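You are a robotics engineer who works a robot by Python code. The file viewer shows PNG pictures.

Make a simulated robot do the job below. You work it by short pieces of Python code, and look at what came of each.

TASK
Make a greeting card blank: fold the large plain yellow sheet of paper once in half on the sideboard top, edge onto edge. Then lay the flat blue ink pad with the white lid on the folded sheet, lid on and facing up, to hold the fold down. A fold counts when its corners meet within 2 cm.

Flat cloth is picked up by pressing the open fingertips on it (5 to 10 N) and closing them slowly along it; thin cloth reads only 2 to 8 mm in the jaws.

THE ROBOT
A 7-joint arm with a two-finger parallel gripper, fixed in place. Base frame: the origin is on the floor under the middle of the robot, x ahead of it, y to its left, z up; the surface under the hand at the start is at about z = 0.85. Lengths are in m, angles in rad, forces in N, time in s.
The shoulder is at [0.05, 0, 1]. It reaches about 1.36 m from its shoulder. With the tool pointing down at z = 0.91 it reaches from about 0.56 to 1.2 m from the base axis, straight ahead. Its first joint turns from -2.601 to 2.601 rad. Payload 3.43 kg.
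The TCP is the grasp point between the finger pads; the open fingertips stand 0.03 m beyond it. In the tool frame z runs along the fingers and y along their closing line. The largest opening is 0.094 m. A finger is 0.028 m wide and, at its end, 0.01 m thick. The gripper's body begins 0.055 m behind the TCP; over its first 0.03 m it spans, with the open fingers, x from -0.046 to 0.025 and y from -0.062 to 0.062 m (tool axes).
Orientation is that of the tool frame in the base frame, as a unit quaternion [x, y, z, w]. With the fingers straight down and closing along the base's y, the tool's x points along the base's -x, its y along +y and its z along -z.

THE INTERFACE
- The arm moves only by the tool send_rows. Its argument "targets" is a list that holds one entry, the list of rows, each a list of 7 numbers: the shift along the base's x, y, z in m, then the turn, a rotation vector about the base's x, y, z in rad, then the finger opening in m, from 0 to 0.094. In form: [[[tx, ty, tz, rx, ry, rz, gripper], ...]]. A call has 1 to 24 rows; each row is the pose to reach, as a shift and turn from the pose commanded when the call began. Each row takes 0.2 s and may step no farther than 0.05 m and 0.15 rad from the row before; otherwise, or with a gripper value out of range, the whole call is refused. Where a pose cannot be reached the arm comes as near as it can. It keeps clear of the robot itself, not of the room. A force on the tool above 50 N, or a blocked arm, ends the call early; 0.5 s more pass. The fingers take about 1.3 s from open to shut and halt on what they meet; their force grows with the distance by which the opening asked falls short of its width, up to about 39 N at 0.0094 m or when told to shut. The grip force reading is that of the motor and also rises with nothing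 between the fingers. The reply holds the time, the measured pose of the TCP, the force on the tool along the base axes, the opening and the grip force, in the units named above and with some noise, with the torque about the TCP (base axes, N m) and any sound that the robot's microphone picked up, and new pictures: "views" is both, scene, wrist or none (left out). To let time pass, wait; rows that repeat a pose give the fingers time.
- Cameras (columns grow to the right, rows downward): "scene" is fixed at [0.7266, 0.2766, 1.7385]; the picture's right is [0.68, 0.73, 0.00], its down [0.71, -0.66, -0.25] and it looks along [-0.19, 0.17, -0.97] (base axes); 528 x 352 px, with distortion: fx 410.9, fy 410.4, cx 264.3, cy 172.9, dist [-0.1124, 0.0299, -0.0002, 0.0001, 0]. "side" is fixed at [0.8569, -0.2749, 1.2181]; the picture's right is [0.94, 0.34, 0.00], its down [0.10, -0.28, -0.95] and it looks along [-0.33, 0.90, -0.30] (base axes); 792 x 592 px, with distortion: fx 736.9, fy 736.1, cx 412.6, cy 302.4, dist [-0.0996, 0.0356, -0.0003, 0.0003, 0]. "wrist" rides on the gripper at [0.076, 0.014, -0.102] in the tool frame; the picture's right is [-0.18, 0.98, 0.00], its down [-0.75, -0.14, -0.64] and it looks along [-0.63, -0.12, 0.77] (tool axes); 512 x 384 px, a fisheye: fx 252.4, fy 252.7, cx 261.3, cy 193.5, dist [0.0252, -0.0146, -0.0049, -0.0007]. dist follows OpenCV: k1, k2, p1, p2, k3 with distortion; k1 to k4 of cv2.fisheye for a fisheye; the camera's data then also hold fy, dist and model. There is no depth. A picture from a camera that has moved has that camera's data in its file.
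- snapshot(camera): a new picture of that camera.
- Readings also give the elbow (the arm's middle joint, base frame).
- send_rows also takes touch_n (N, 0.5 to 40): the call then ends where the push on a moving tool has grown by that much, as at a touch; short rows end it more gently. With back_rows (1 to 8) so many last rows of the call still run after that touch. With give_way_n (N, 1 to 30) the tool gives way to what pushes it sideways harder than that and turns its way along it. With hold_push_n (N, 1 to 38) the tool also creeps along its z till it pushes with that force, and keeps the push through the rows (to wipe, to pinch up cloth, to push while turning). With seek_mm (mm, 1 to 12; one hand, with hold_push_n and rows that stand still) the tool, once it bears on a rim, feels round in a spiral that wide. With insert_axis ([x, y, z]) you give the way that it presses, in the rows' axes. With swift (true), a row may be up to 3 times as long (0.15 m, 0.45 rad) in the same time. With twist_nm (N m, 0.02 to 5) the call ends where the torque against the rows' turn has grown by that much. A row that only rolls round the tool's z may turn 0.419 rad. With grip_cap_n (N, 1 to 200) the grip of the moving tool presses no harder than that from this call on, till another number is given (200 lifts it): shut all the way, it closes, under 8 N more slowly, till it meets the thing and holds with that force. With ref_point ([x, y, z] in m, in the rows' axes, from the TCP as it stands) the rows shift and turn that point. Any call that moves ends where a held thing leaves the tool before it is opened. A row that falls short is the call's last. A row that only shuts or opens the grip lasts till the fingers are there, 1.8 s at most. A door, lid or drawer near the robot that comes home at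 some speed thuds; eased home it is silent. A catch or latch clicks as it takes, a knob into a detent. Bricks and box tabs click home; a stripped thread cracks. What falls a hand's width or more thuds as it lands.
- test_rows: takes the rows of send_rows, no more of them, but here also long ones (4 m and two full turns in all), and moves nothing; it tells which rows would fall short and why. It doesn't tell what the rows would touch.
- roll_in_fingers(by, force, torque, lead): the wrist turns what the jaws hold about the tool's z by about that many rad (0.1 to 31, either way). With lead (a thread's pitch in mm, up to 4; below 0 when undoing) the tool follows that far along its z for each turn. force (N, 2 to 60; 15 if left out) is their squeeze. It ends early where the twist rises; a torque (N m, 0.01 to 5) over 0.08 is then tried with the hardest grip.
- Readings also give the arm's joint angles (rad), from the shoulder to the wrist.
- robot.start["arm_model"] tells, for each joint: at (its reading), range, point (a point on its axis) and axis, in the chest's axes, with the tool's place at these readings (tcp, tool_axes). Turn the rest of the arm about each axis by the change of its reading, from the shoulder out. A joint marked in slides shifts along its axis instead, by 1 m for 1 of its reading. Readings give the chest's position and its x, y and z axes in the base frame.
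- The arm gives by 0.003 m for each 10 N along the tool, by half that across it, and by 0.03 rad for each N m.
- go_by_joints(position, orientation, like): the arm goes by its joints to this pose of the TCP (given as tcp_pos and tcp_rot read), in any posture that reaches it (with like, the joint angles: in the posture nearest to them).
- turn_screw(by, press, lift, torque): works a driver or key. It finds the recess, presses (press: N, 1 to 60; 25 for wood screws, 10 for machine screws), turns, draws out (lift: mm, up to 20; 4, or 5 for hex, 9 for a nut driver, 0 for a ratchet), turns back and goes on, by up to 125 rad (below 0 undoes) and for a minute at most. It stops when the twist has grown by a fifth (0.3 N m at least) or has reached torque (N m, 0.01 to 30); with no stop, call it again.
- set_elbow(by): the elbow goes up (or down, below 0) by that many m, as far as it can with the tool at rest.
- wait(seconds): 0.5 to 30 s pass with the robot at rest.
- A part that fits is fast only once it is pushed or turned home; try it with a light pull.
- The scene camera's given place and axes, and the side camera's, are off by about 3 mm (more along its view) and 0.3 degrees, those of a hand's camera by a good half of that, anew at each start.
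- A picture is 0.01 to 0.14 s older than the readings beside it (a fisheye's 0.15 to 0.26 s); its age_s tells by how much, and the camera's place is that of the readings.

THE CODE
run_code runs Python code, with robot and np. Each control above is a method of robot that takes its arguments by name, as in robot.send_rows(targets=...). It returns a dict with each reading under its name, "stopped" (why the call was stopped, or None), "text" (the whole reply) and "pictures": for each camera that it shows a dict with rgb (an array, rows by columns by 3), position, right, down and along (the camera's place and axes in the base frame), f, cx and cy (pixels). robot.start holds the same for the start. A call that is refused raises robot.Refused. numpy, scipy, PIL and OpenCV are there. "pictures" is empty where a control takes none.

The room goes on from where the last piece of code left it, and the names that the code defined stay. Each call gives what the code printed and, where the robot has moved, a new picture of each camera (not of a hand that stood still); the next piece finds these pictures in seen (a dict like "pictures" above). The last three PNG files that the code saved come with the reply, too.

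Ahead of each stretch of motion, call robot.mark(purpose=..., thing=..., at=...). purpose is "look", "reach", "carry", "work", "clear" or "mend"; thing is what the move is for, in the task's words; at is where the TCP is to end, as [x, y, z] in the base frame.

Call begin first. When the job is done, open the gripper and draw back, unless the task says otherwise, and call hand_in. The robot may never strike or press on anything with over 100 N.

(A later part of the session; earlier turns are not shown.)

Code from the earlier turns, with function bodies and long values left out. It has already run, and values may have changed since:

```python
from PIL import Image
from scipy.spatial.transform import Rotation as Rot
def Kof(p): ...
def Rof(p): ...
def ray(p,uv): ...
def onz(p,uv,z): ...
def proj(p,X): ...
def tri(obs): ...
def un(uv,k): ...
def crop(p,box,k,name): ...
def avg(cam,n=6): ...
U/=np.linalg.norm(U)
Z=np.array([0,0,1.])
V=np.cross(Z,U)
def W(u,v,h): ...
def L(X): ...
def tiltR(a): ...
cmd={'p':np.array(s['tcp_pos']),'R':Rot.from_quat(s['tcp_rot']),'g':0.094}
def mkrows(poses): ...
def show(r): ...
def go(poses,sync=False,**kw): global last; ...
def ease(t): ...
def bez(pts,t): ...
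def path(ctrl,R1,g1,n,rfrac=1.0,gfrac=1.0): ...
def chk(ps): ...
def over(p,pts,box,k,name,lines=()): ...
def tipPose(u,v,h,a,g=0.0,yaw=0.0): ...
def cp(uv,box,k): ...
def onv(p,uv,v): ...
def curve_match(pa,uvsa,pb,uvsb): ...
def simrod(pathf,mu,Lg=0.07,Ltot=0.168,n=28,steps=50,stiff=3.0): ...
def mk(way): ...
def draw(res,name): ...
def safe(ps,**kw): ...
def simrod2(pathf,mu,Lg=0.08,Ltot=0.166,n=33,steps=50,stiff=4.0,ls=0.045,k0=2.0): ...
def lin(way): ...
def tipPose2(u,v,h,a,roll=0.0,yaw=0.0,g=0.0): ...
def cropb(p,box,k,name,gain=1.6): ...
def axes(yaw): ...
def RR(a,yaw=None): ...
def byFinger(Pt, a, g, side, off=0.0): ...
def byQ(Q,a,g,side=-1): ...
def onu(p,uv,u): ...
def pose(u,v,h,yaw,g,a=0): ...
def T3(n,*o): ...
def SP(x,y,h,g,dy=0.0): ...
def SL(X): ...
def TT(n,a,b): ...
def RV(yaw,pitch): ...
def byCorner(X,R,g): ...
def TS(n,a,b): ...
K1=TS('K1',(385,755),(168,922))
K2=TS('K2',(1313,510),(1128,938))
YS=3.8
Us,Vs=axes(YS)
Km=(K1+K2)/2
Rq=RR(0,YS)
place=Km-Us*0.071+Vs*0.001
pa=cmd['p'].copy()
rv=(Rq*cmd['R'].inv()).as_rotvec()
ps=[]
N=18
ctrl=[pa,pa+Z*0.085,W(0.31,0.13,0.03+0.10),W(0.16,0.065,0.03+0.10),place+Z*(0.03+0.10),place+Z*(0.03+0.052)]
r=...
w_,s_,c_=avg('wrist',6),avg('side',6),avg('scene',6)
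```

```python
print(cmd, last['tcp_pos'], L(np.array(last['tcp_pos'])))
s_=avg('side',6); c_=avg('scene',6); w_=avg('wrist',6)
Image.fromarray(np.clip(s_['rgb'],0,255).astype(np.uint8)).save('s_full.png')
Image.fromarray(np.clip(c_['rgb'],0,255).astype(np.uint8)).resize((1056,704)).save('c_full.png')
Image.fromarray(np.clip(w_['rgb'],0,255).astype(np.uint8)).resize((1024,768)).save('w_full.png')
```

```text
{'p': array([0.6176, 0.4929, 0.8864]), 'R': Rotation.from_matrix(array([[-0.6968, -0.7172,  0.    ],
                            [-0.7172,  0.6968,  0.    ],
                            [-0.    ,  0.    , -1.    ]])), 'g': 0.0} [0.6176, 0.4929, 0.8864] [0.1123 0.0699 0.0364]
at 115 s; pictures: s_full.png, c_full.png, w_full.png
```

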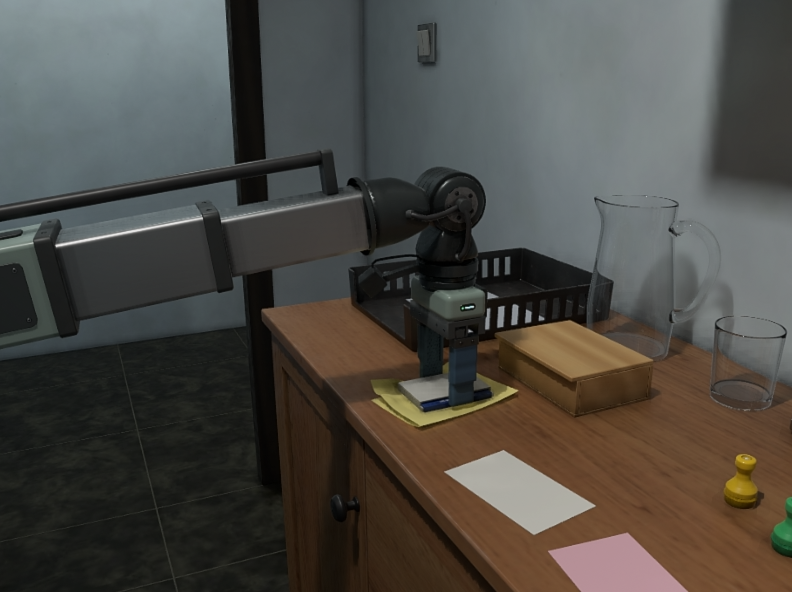

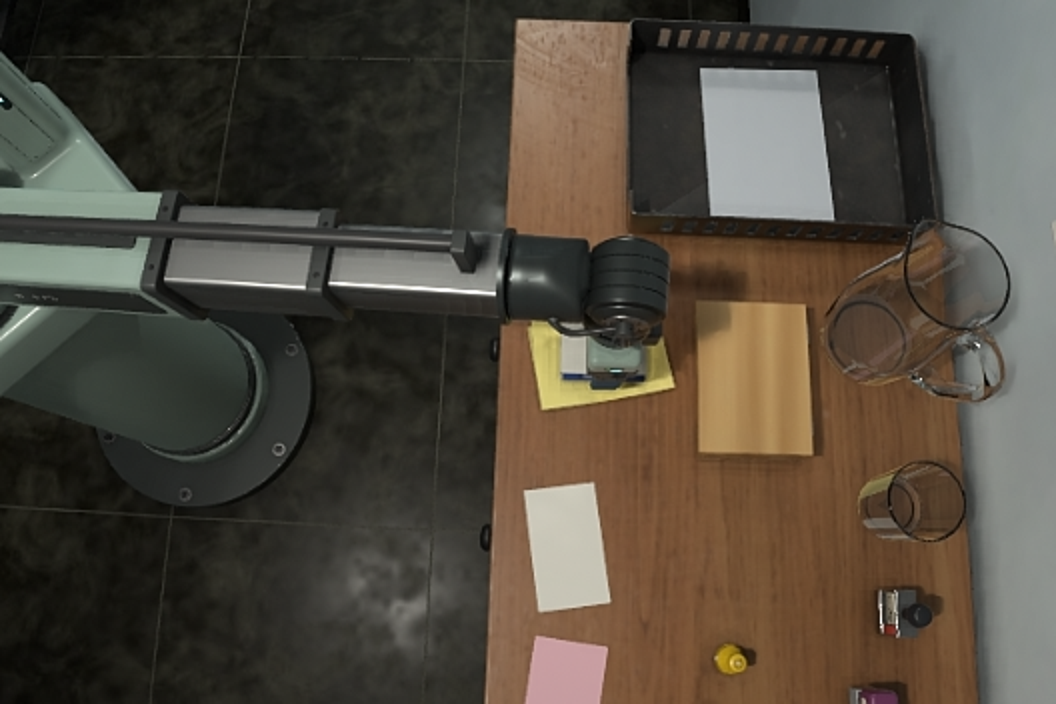

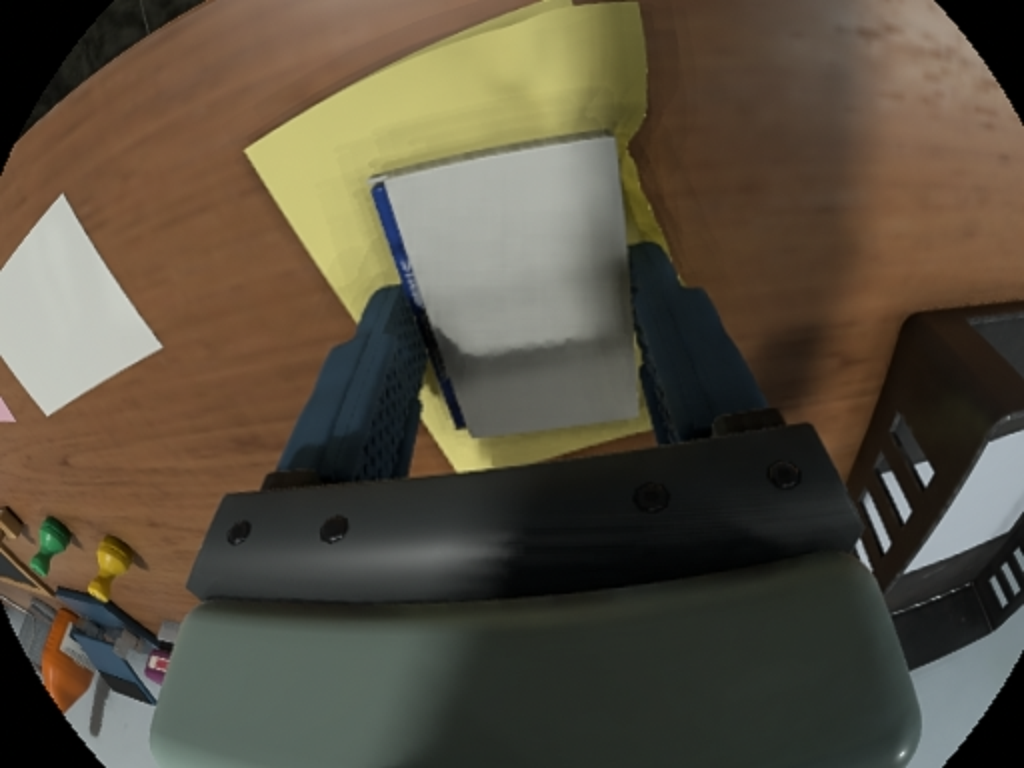

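```python
cropb(s_,(360,350,530,435),8,'s.png',1.4)
cropb(w_,(240,0,380,110),8,'w.png',1.1)
cropb(c_,(250,140,350,215),12,'c.png',1.1)
```

```text
at 115 s; pictures: s.png, w.png, c.png
```

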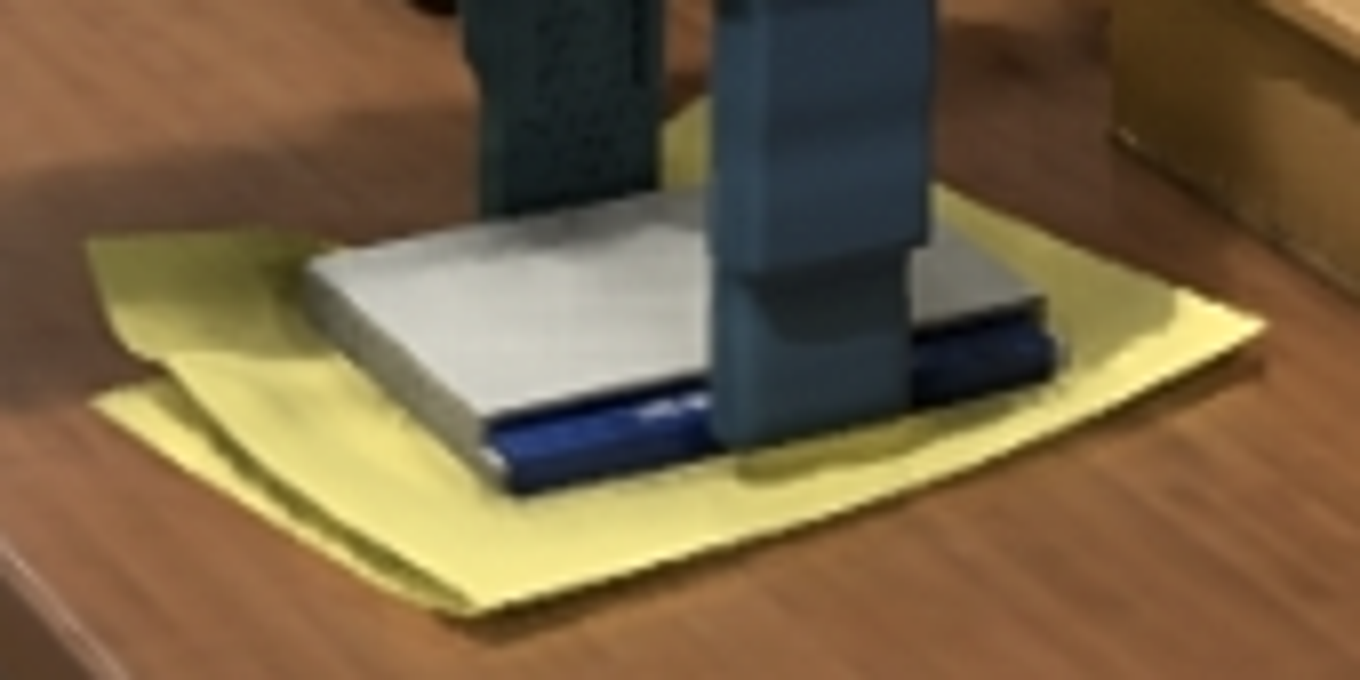

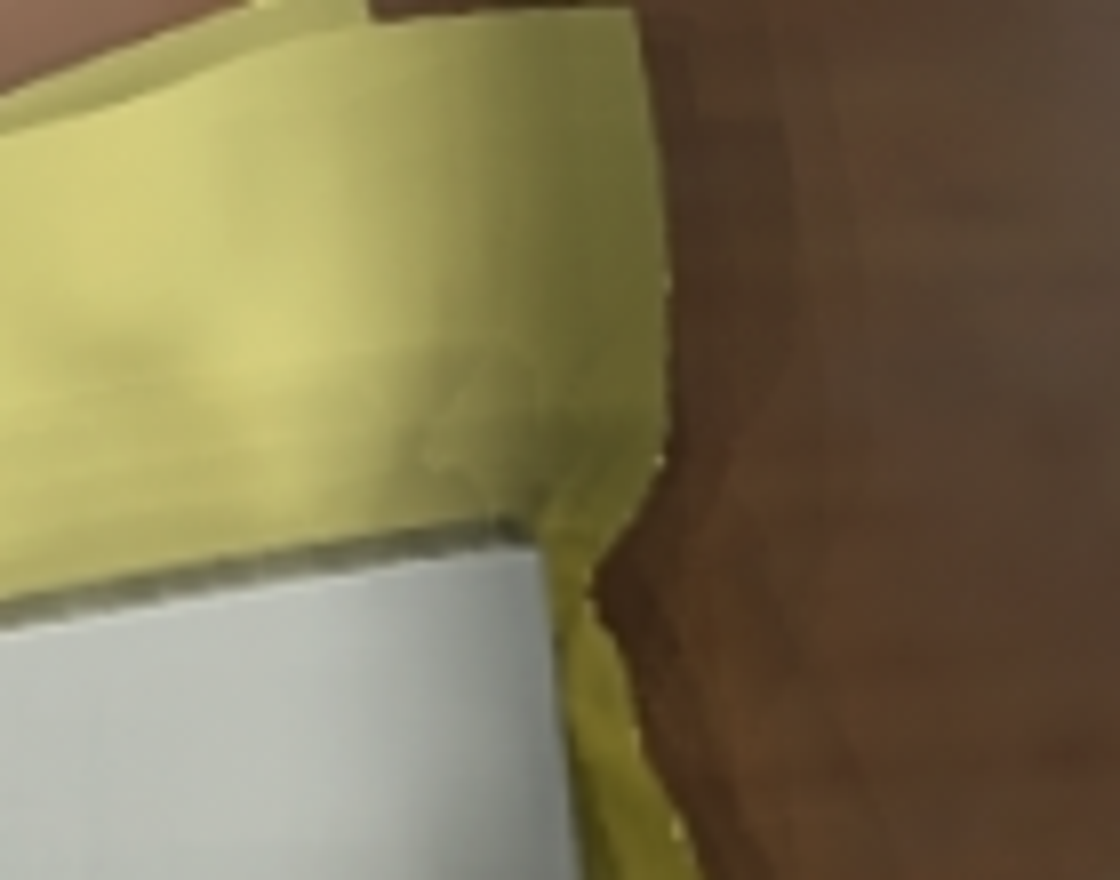

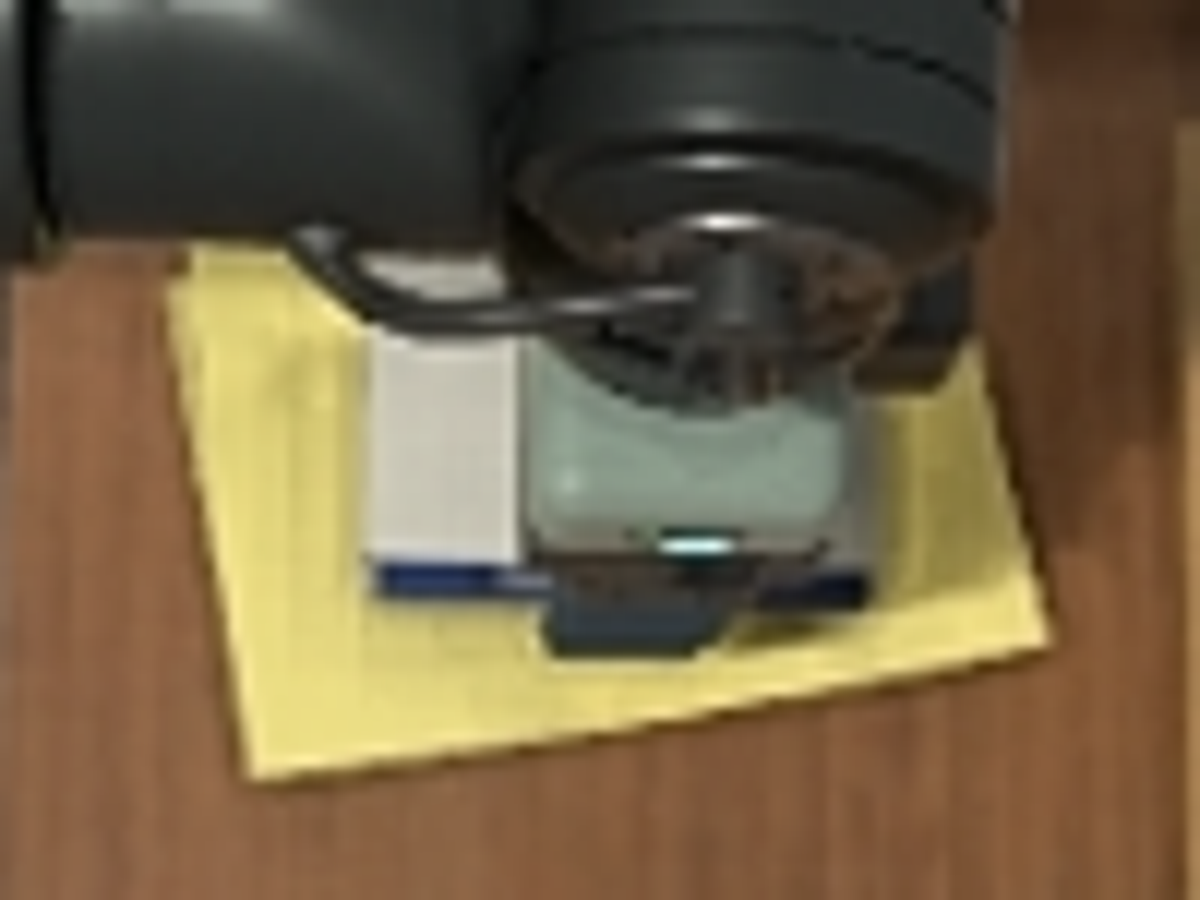

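```python
S=lambda x,y:(s_,cp((x,y),(360,350),8)); Wr=lambda x,y:(w_,cp((x,y),(240,0),8)); C=lambda x,y:(c_,cp((x,y),(250,140),12))
Aa=T3('A',S(84,240),Wr(636,9))
Dd=T3('D',S(88,403),C(166,284))
print('D z',L(onz(*S(88,403),0.851)),L(onz(*C(166,284),0.851)))
K1=T3('K1',S(478,612),C(250,780),(w_,(245/2-.25,151/2-.25)))
K2=T3('K2',S(1270,322),C(1050,645))
print('gap',np.linalg.norm(Aa-Dd),L(Aa)-L(Dd))
for h in (0,0.005,0.01,0.015,0.02,0.025): print('B~',h,L(onz(*S(710,90),0.85+h)))
T3('pad corner',S(305,265),Wr(540,545))
T3('pad corner2',S(482,420),C(365,552))
for h in (0,0.005,0.01): print('notch',h,L(onz(*Wr(590,590),0.85+h)),L(onz(*Wr(700,870),0.85+h)))
T3('edge kink',S(280,228),Wr(665,460))
```

```text
A [ 0.0775 -0.0115  0.0212] [0.0014, 0.0014]
D [ 0.0924 -0.0171  0.0022] [0.002, 0.002]
D z [ 0.0914 -0.0146  0.001 ] [ 0.0913 -0.019   0.001 ]
K1 [0.1844 0.007  0.0059] [0.0017, 0.0022, 0.001]
K2 [0.1483 0.1493 0.0099] [0.0014, 0.0014]
gap 0.024784405337964086 [-0.0149  0.0056  0.019 ]
B~ 0 [0.0112 0.1228 0.    ]
B~ 0.005 [0.0225 0.1175 0.005 ]
B~ 0.01 [0.0338 0.1122 0.01  ]
B~ 0.015 [0.0451 0.107  0.015 ]
B~ 0.02 [0.0564 0.1017 0.02  ]
B~ 0.025 [0.0677 0.0964 0.025 ]
pad corner [0.0837 0.0213 0.0139] [0.0012, 0.0012]
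pad corner2 [0.1434 0.024  0.0143] [0.0022, 0.0022]
notch 0 [0.078  0.0266 0.    ] [0.0704 0.0483 0.    ]
notch 0.005 [0.0789 0.0254 0.005 ] [0.0716 0.0463 0.005 ]
notch 0.01 [0.0797 0.0241 0.01  ] [0.0728 0.0443 0.01  ]
edge kink [0.0772 0.0176 0.0177] [0.0033, 0.0033]
at 115 s; pictures: none, as the robot has not moved
```

```python
cmd['p']=np.array(last['tcp_pos'])
p0=cmd['p'].copy()
Rn=RR(0,12)
p1=p0+Z*0.042+(-0.008*U-0.003*V)
robot.mark(purpose='mend',thing='ink pad',at=[float(x) for x in p1])
ps=[]
n=7
for i in range(1,n+1):
    t=i/n; e=ease(t); s=max(0,(e-0.55)/0.45)
    ps.append((p0+Z*0.042*e+(-0.008*U-0.003*V)*s, RR(0,3.8+(12-3.8)*s),0.0))
r=safe(ps)
s_=avg('side',6); c_=avg('scene',6); w_=avg('wrist',6)
cropb(s_,(360,335,530,435),8,'s.png',1.4)
cropb(w_,(130,0,380,230),5,'w.png',1.1)
cropb(c_,(250,140,350,215),12,'c.png',1.1)
```

```text
max step 0.009003438853822196 0.06212399682835654
t 117.0 stop None tcp [0.6101, 0.497, 0.929] tipL [0.1042 0.0671 0.049 ] F [0.6, -0.5, -0.1] T [-0.02, 0.01, 0.02] w 0.0645 gf 14.5 q [-0.726, 1.742, 0.129, 0.129, 0.002, -1.742, -0.215]
at 119 s; pictures: scene, wrist, side, s.png, w.png, c.png
```

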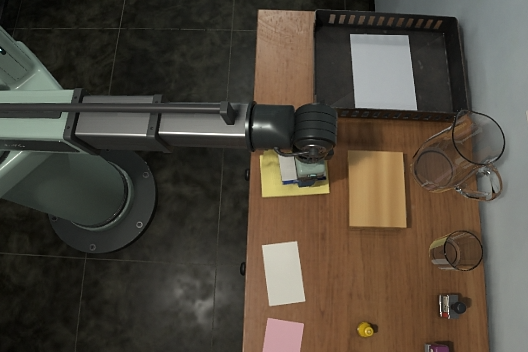

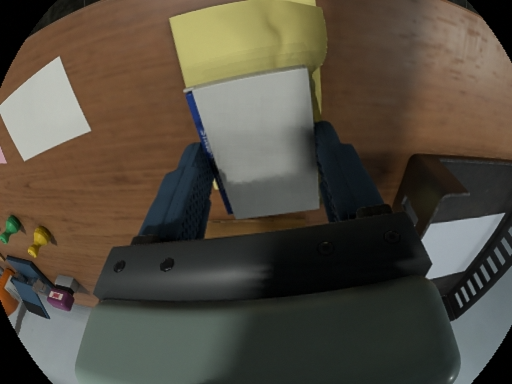

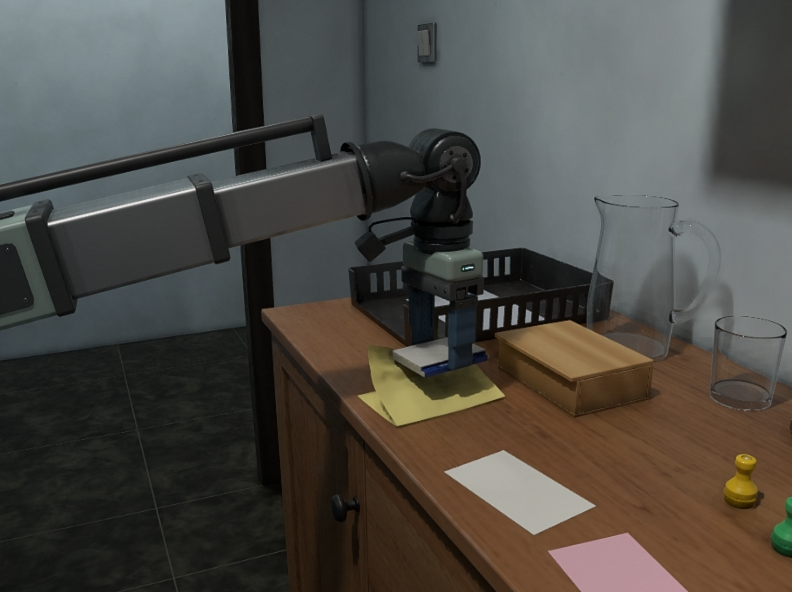

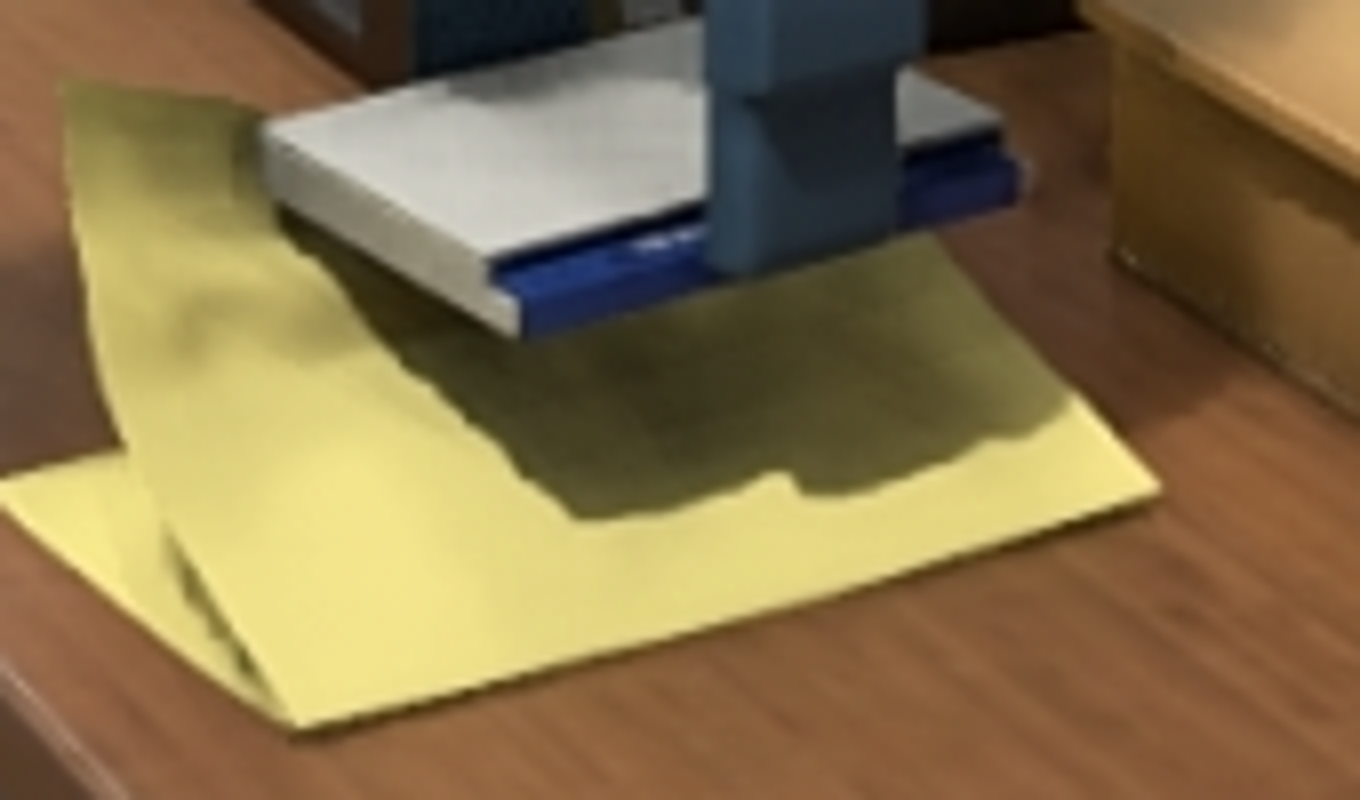

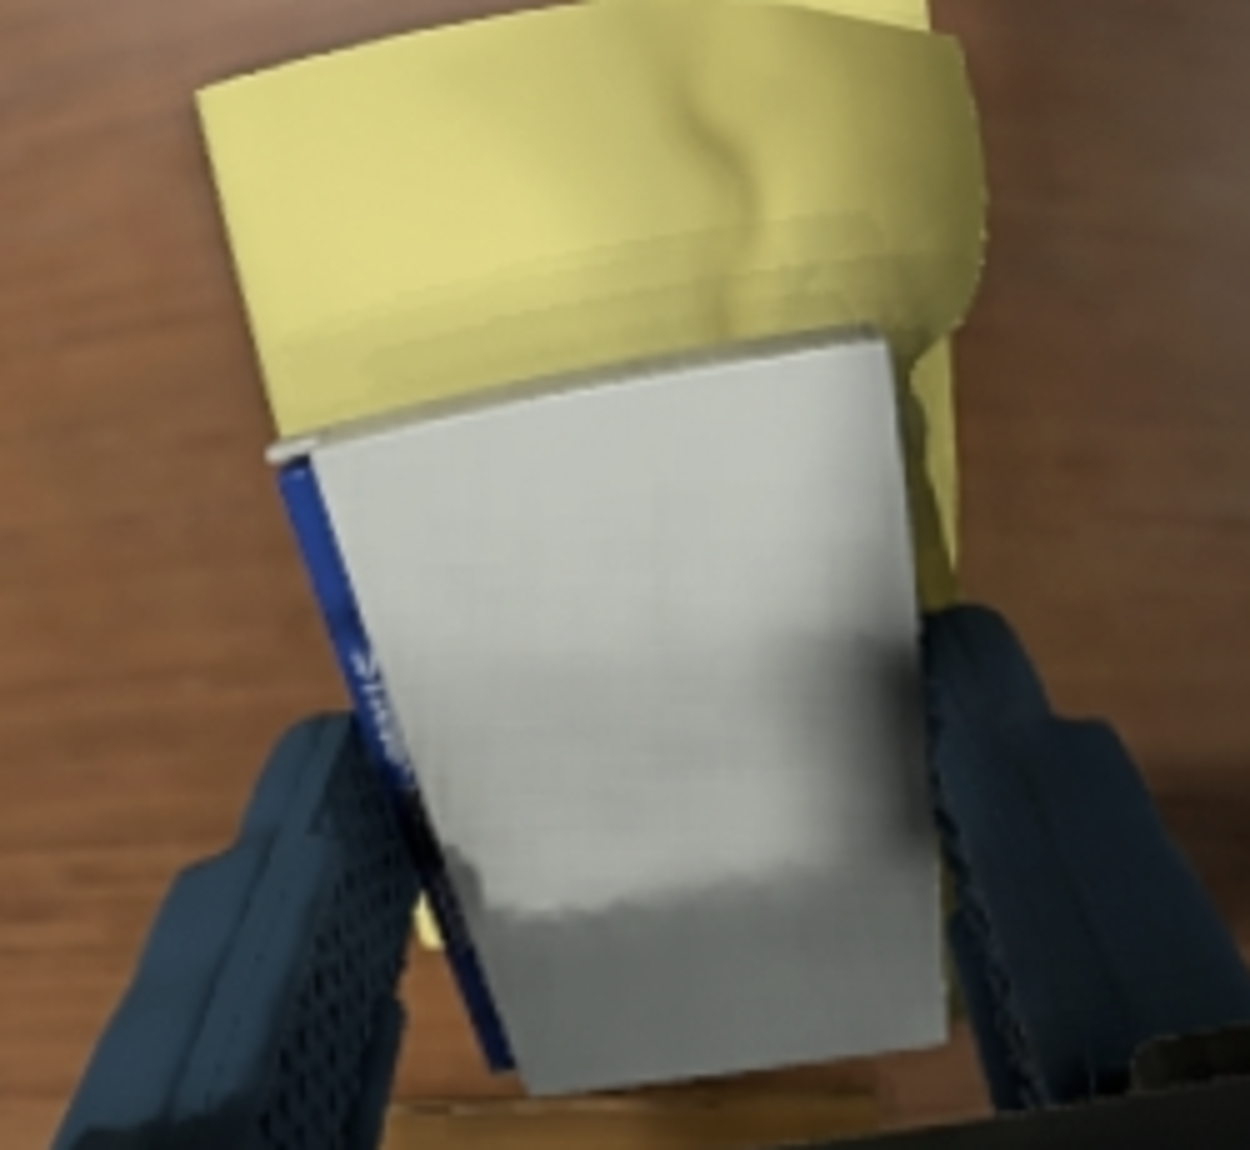

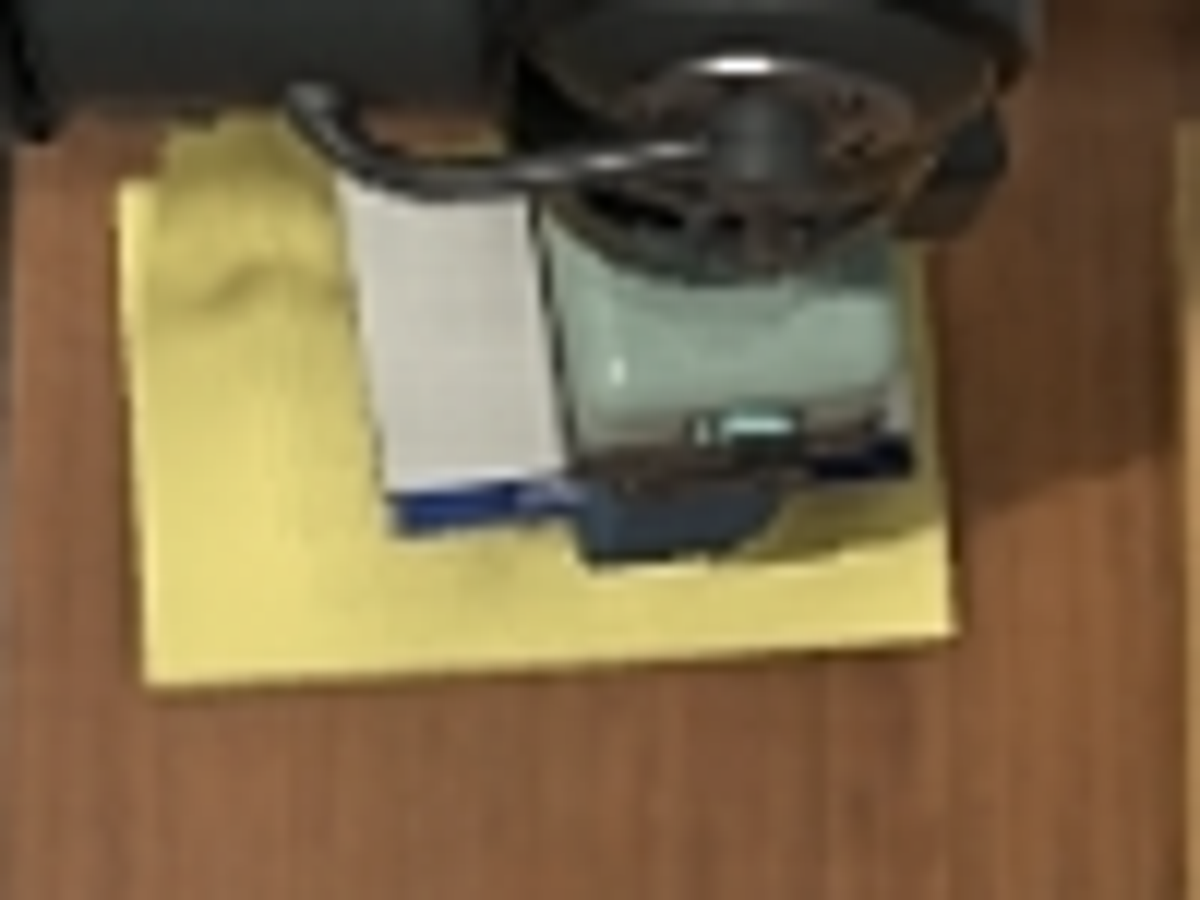

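```python
S=lambda x,y:(s_,cp((x,y),(360,335),8)); Wr=lambda x,y:(w_,cp((x,y),(130,0),5)); C=lambda x,y:(c_,cp((x,y),(250,140),12))
Aa=T3('A',S(60,78),Wr(958,38))
Dd=T3('D',S(-8,485),C(118,184))
K1=T3('K1',S(297,730),C(146,688),Wr(195,92))
K2=T3('K2',S(1163,488),C(957,636))
print('K1D',np.linalg.norm(K1-Dd),'K1A',np.linalg.norm(K1-Aa),'K1K2',np.linalg.norm(K1-K2))
d=L(K2)-L(K1);print('yaw',np.degrees(np.arctan2(-d[0],d[1])))
d=L(K1)-L(Dd);print('yaw',np.degrees(np.arctan2(d[1],d[0])))
T3('edge',S(215,97),Wr(986,235))
T3('pad corner',S(260,128),Wr(888,340))
for h in (0.03,0.035,0.04,0.045,0.05): print('notch',h,L(onz(*Wr(912,370),0.85+h)),L(onz(*Wr(955,590),0.85+h)),L(onz(*Wr(960,325),0.85+h)))
print('lower edge',L(onz(*Wr(930,15),0.851)),L(onz(*Wr(952,350),0.851)),L(onz(*Wr(958,560),0.851)))
cropb(w_,(280,40,350,230),7,'w.png',2.0)
```

```text
A [ 0.0825 -0.0154  0.068 ] [0.0008, 0.0008]
D [ 0.0742 -0.0269  0.0024] [0.003, 0.003]
K1 [ 0.1691 -0.0133  0.0034] [0.0018, 0.0023, 0.0007]
K2 [0.1468 0.1327 0.0047] [0.0011, 0.0011]
K1D 0.09590423478647071 K1A 0.1081046830130426 K1K2 0.14778860203717753
yaw 8.7016465026682
yaw 8.142782605899797
edge [0.0777 0.0062 0.0601] [0.0044, 0.0044]
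pad corner [0.0841 0.0148 0.0563] [0.0008, 0.0008]
notch 0.03 [0.0758 0.0227 0.03  ] [0.067  0.0514 0.03  ] [0.0706 0.0165 0.03  ]
notch 0.035 [0.0769 0.0216 0.035 ] [0.0683 0.0494 0.035 ] [0.0718 0.0156 0.035 ]
notch 0.04 [0.0779 0.0205 0.04  ] [0.0696 0.0473 0.04  ] [0.073  0.0148 0.04  ]
notch 0.045 [0.0789 0.0194 0.045 ] [0.0709 0.0453 0.045 ] [0.0742 0.0139 0.045 ]
notch 0.05 [0.08   0.0183 0.05  ] [0.0723 0.0432 0.05  ] [0.0754 0.013  0.05  ]
lower edge [ 0.0715 -0.0224  0.001 ] [0.0644 0.0255 0.001 ] [0.0595 0.0583 0.001 ]
at 119 s; pictures: w.png
```

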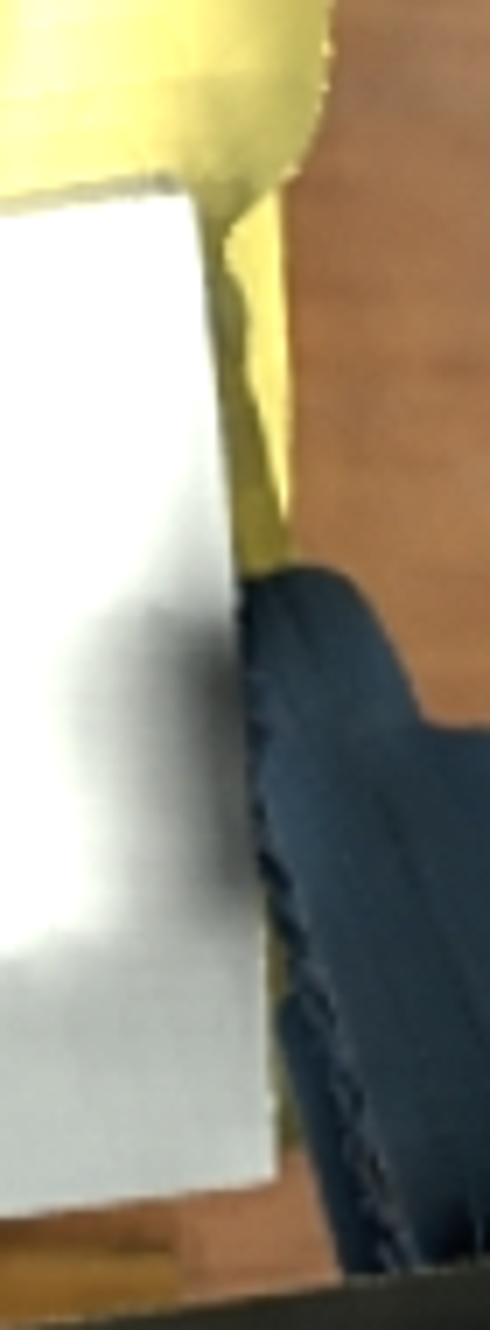

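```python
Us,Vs=axes(8.5)
p0=cmd['p'].copy()
p1=p0+Z*0.046+0.008*Us-0.004*Vs
robot.mark(purpose='mend',thing='ink pad',at=[float(x) for x in p1])
ps=path([p0+Z*0.018+0.014*Us,p0+Z*0.036+0.016*Us,p1],RR(0,8.5),0.0,7)
r=safe(ps)
s_=avg('side',6); c_=avg('scene',6); w_=avg('wrist',6)
cropb(s_,(350,305,520,435),8,'s.png',1.4)
cropb(w_,(130,0,380,230),5,'w.png',1.1)
cropb(c_,(250,140,350,215),12,'c.png',1.1)
```

```text
max step 0.01094187979141934 0.013000921979141404
t 121.0 stop None tcp [0.6131, 0.4896, 0.9733] tipL [0.1117 0.0644 0.0933] F [0.0, -0.3, -1.4] T [0.0, 0.0, 0.03] w 0.0645 gf 14.7 q [-0.714, 1.801, 0.133, 0.133, 0.002, -1.799, -0.168]
at 123 s; pictures: scene, wrist, side, s.png, w.png, c.png
```

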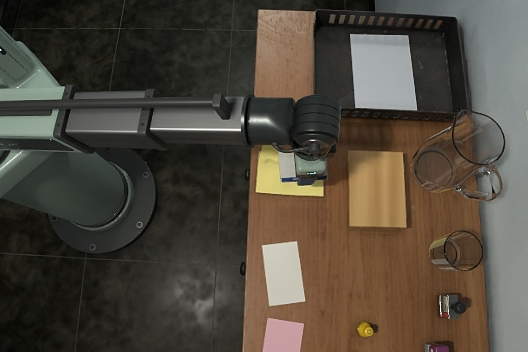

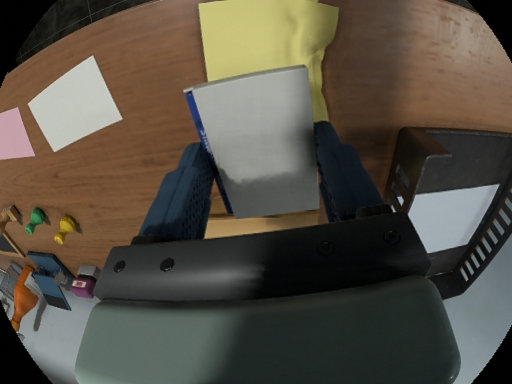

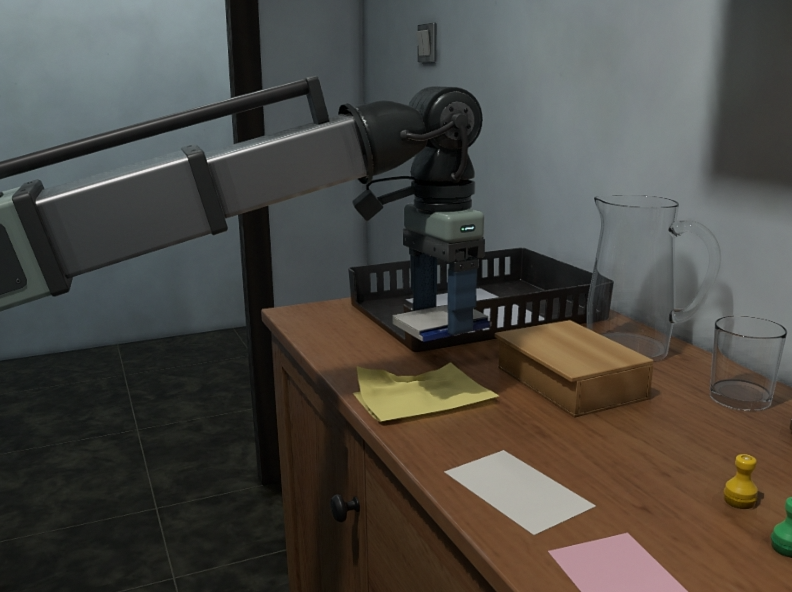

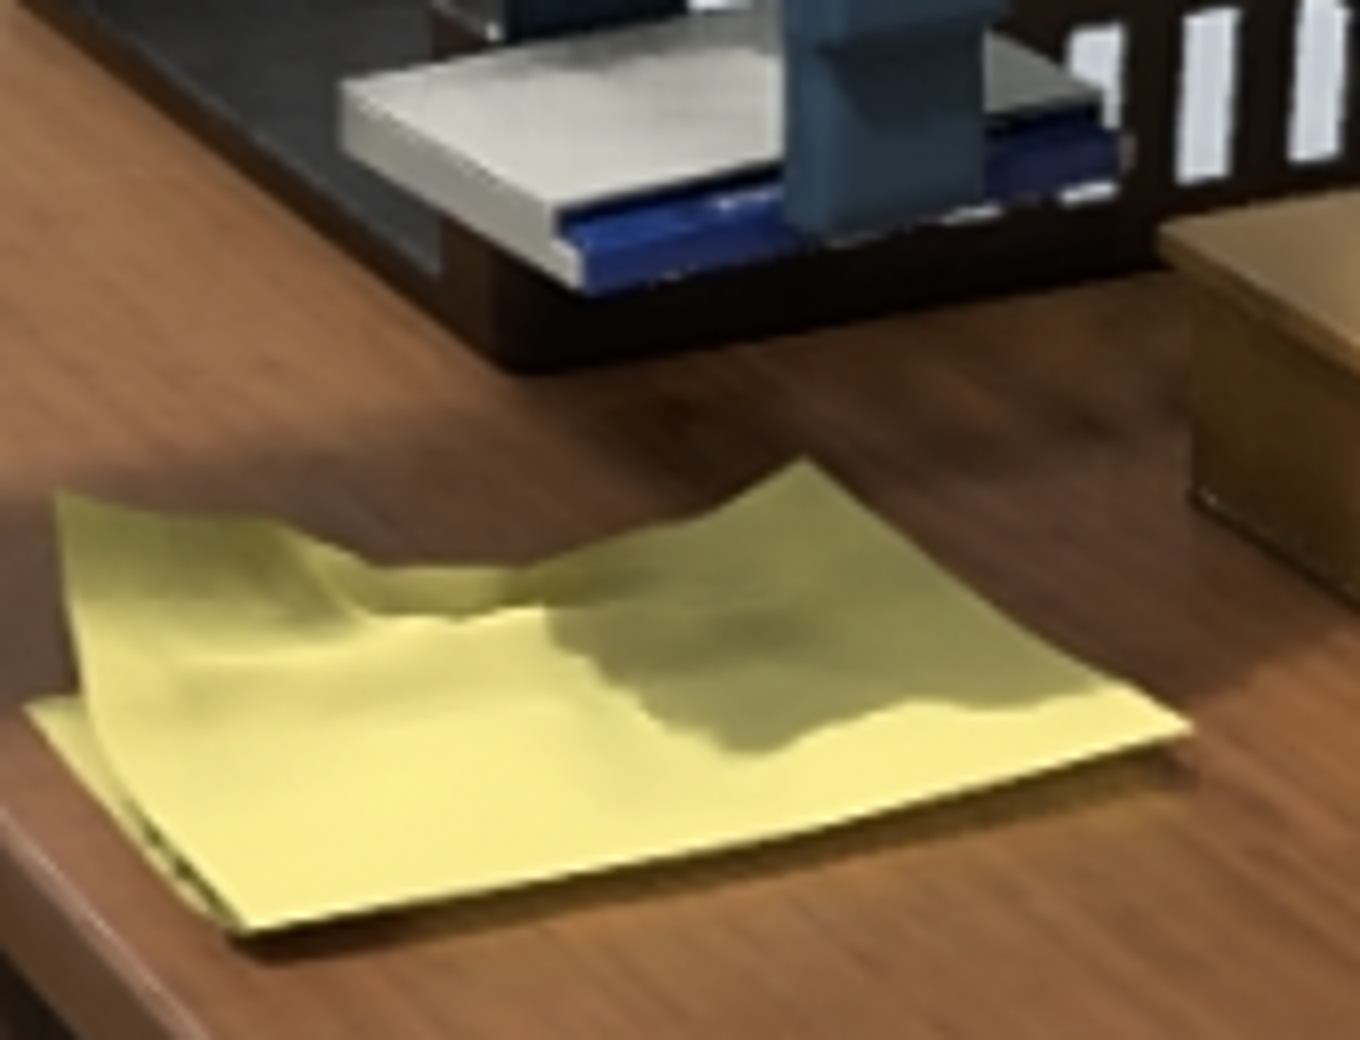

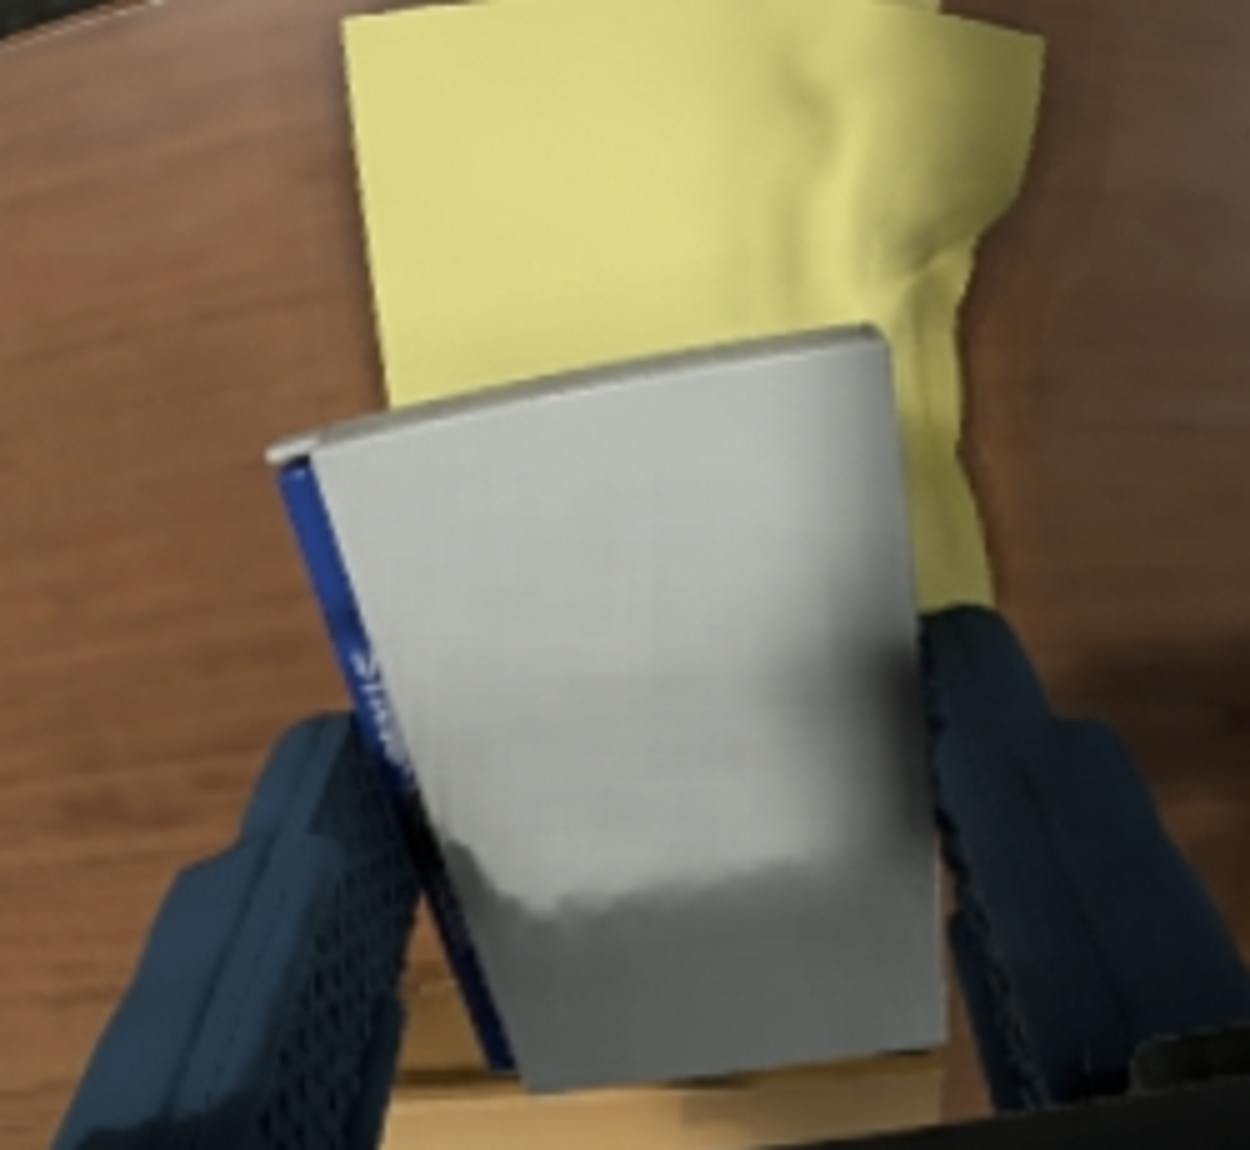

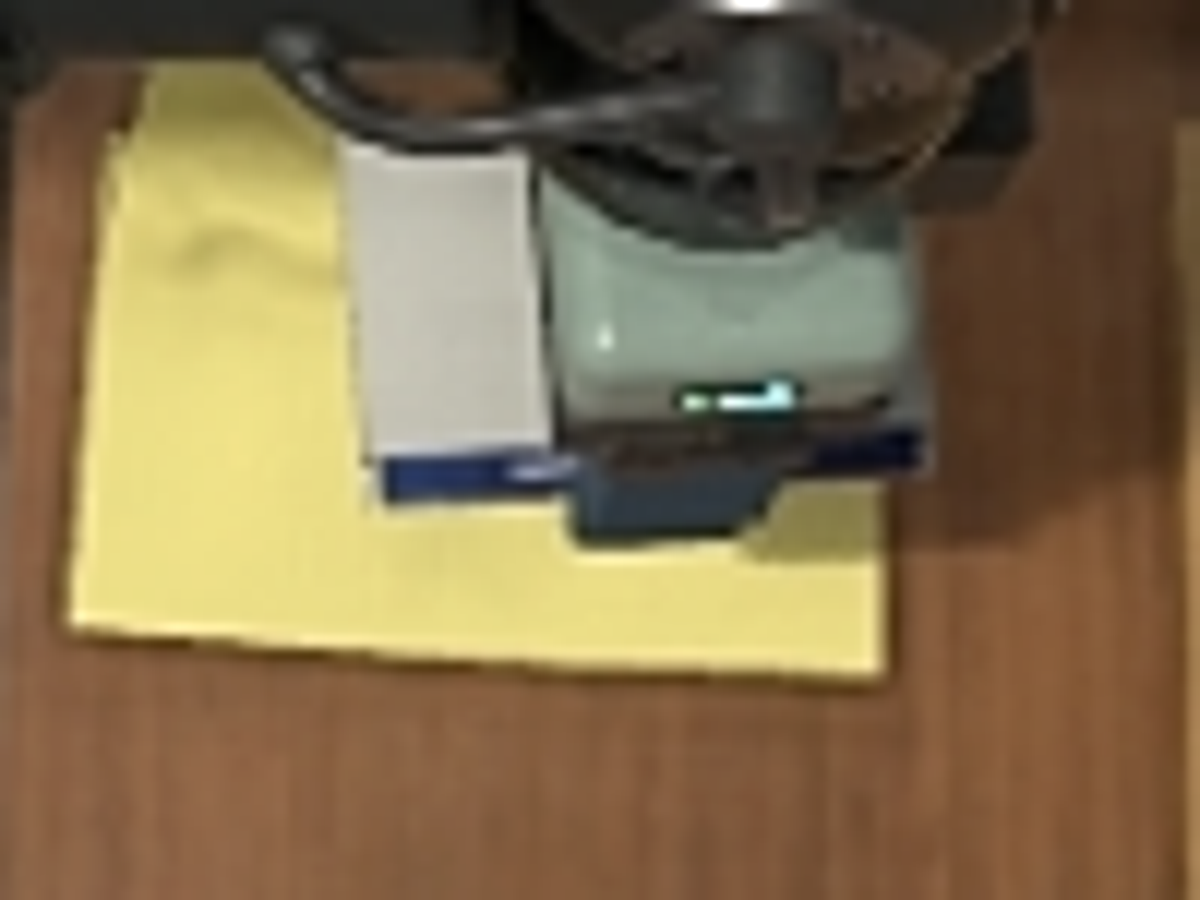

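```python
S=lambda x,y:(s_,cp((x,y),(350,305),8)); Wr=lambda x,y:(w_,cp((x,y),(130,0),5)); C=lambda x,y:(c_,cp((x,y),(250,140),12))
Aa=T3('A',S(54,487),Wr(1046,38))
Dd=T3('D',S(22,706),C(110,132))
K1=T3('K1',S(246,934),C(68,628),Wr(342,19))
K2=T3('K2',S(1195,729),C(886,674))
print('K1D',np.linalg.norm(K1-Dd),'K1A',np.linalg.norm(K1-Aa),'K1K2',np.linalg.norm(K1-K2))
d=L(K2)-L(K1);print('yaw',np.degrees(np.arctan2(-d[0],d[1])))
d=L(K1)-L(Dd);print('yaw',np.degrees(np.arctan2(d[1],d[0])))
T3('edge1',S(270,520),Wr(1018,195))
T3('edge2',S(370,566),Wr(965,290))
T3('edge3',S(525,568),Wr(960,450))
for h in (0.01,0.015,0.02,0.025,0.03,0.035): 
    X=onz(*S(806,455),0.85+h);print('B',h,L(X),np.linalg.norm(X-K2),(X-K2)@(K2-K1)/0.148)
```

```text
A [ 0.053  -0.0203  0.0313] [0.0013, 0.0013]
D [ 0.0634 -0.0303  0.0014] [0.0021, 0.0021]
K1 [ 0.1595 -0.0287  0.007 ] [0.0018, 0.002, 0.0009]
K2 [0.1564 0.1193 0.0109] [0.001, 0.001]
K1D 0.09631053127821995 K1A 0.10958653283649727 K1K2 0.14806645658936302
yaw 1.2105348261044984
yaw 0.9503675340310135
edge1 [0.0551 0.0092 0.022 ] [0.0052, 0.0052]
edge2 [0.0603 0.0253 0.0135] [0.0035, 0.0035]
edge3 [0.0575 0.0542 0.0074] [0.0017, 0.0017]
B 0.01 [0.0368 0.1137 0.01  ] 0.11972190857267088 -0.003023377317412395
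B 0.015 [0.048  0.1084 0.015 ] 0.1089528303882398 -0.00843599238212446
B 0.02 [0.0593 0.1031 0.02  ] 0.0988319648444237 -0.01384860744683639
B 0.025 [0.0706 0.0978 0.025 ] 0.08957929151587138 -0.019261222511548454
B 0.03 [0.0818 0.0925 0.03  ] 0.08149107822355016 -0.024673837576260526
B 0.035 [0.0931 0.0872 0.035 ] 0.07494528910921171 -0.030086452640972445
at 123 s; pictures: none, as the robot has not moved
```

```python
Rq=RR(0,1.0)
tu,tv=0.0785,0.039
pf=W(tu,tv,0.0064+0.03)
robot.mark(purpose='mend',thing='ink pad',at=[float(x) for x in pf])
p0=cmd['p'].copy()
pa=W(tu,tv,0.045+0.03)
ps=path([W(tu+0.004,tv+0.003,0.085+0.03),W(tu,tv,0.07+0.03),pa],Rq,0.0,6)
ps=ps[:-1]+[(W(tu,tv,h+0.03),Rq,0.0) for h in (0.043,0.037,0.031,0.026,0.021,0.018,0.017)]
for q in ps: print(L(q[0])-[0,0,0.03])
r=safe(ps)
s_=avg('side',6); c_=avg('scene',6); w_=avg('wrist',6)
cropb(s_,(340,335,510,435),8,'s.png',1.4)
cropb(w_,(100,0,380,250),4,'w.png',1.1)
cropb(c_,(245,135,345,210),12,'c.png',1.1)
```

```text
[0.1065 0.0595 0.0922]
[0.0941 0.0505 0.0859]
[0.0843 0.0433 0.0756]
[0.0797 0.0399 0.0625]
[0.0786 0.0391 0.0504]
[0.0785 0.039  0.043 ]
[0.0785 0.039  0.037 ]
[0.0785 0.039  0.031 ]
[0.0785 0.039  0.026 ]
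[0.0785 0.039  0.021 ]
[0.0785 0.039  0.018 ]
[0.0785 0.039  0.017 ]
max step 0.016547188184365867 0.03151288927211993
t 125.7 stop None tcp [0.5713, 0.4986, 0.8981] tipL [0.0771 0.0394 0.0181] F [0.2, -0.1, -1.2] T [-0.01, -0.01, -0.02] w 0.0645 gf 14.3 q [-0.763, 1.705, 0.113, 0.113, -0.002, -1.702, 0.012]
at 128 s; pictures: scene, wrist, side, s.png, w.png, c.png
```

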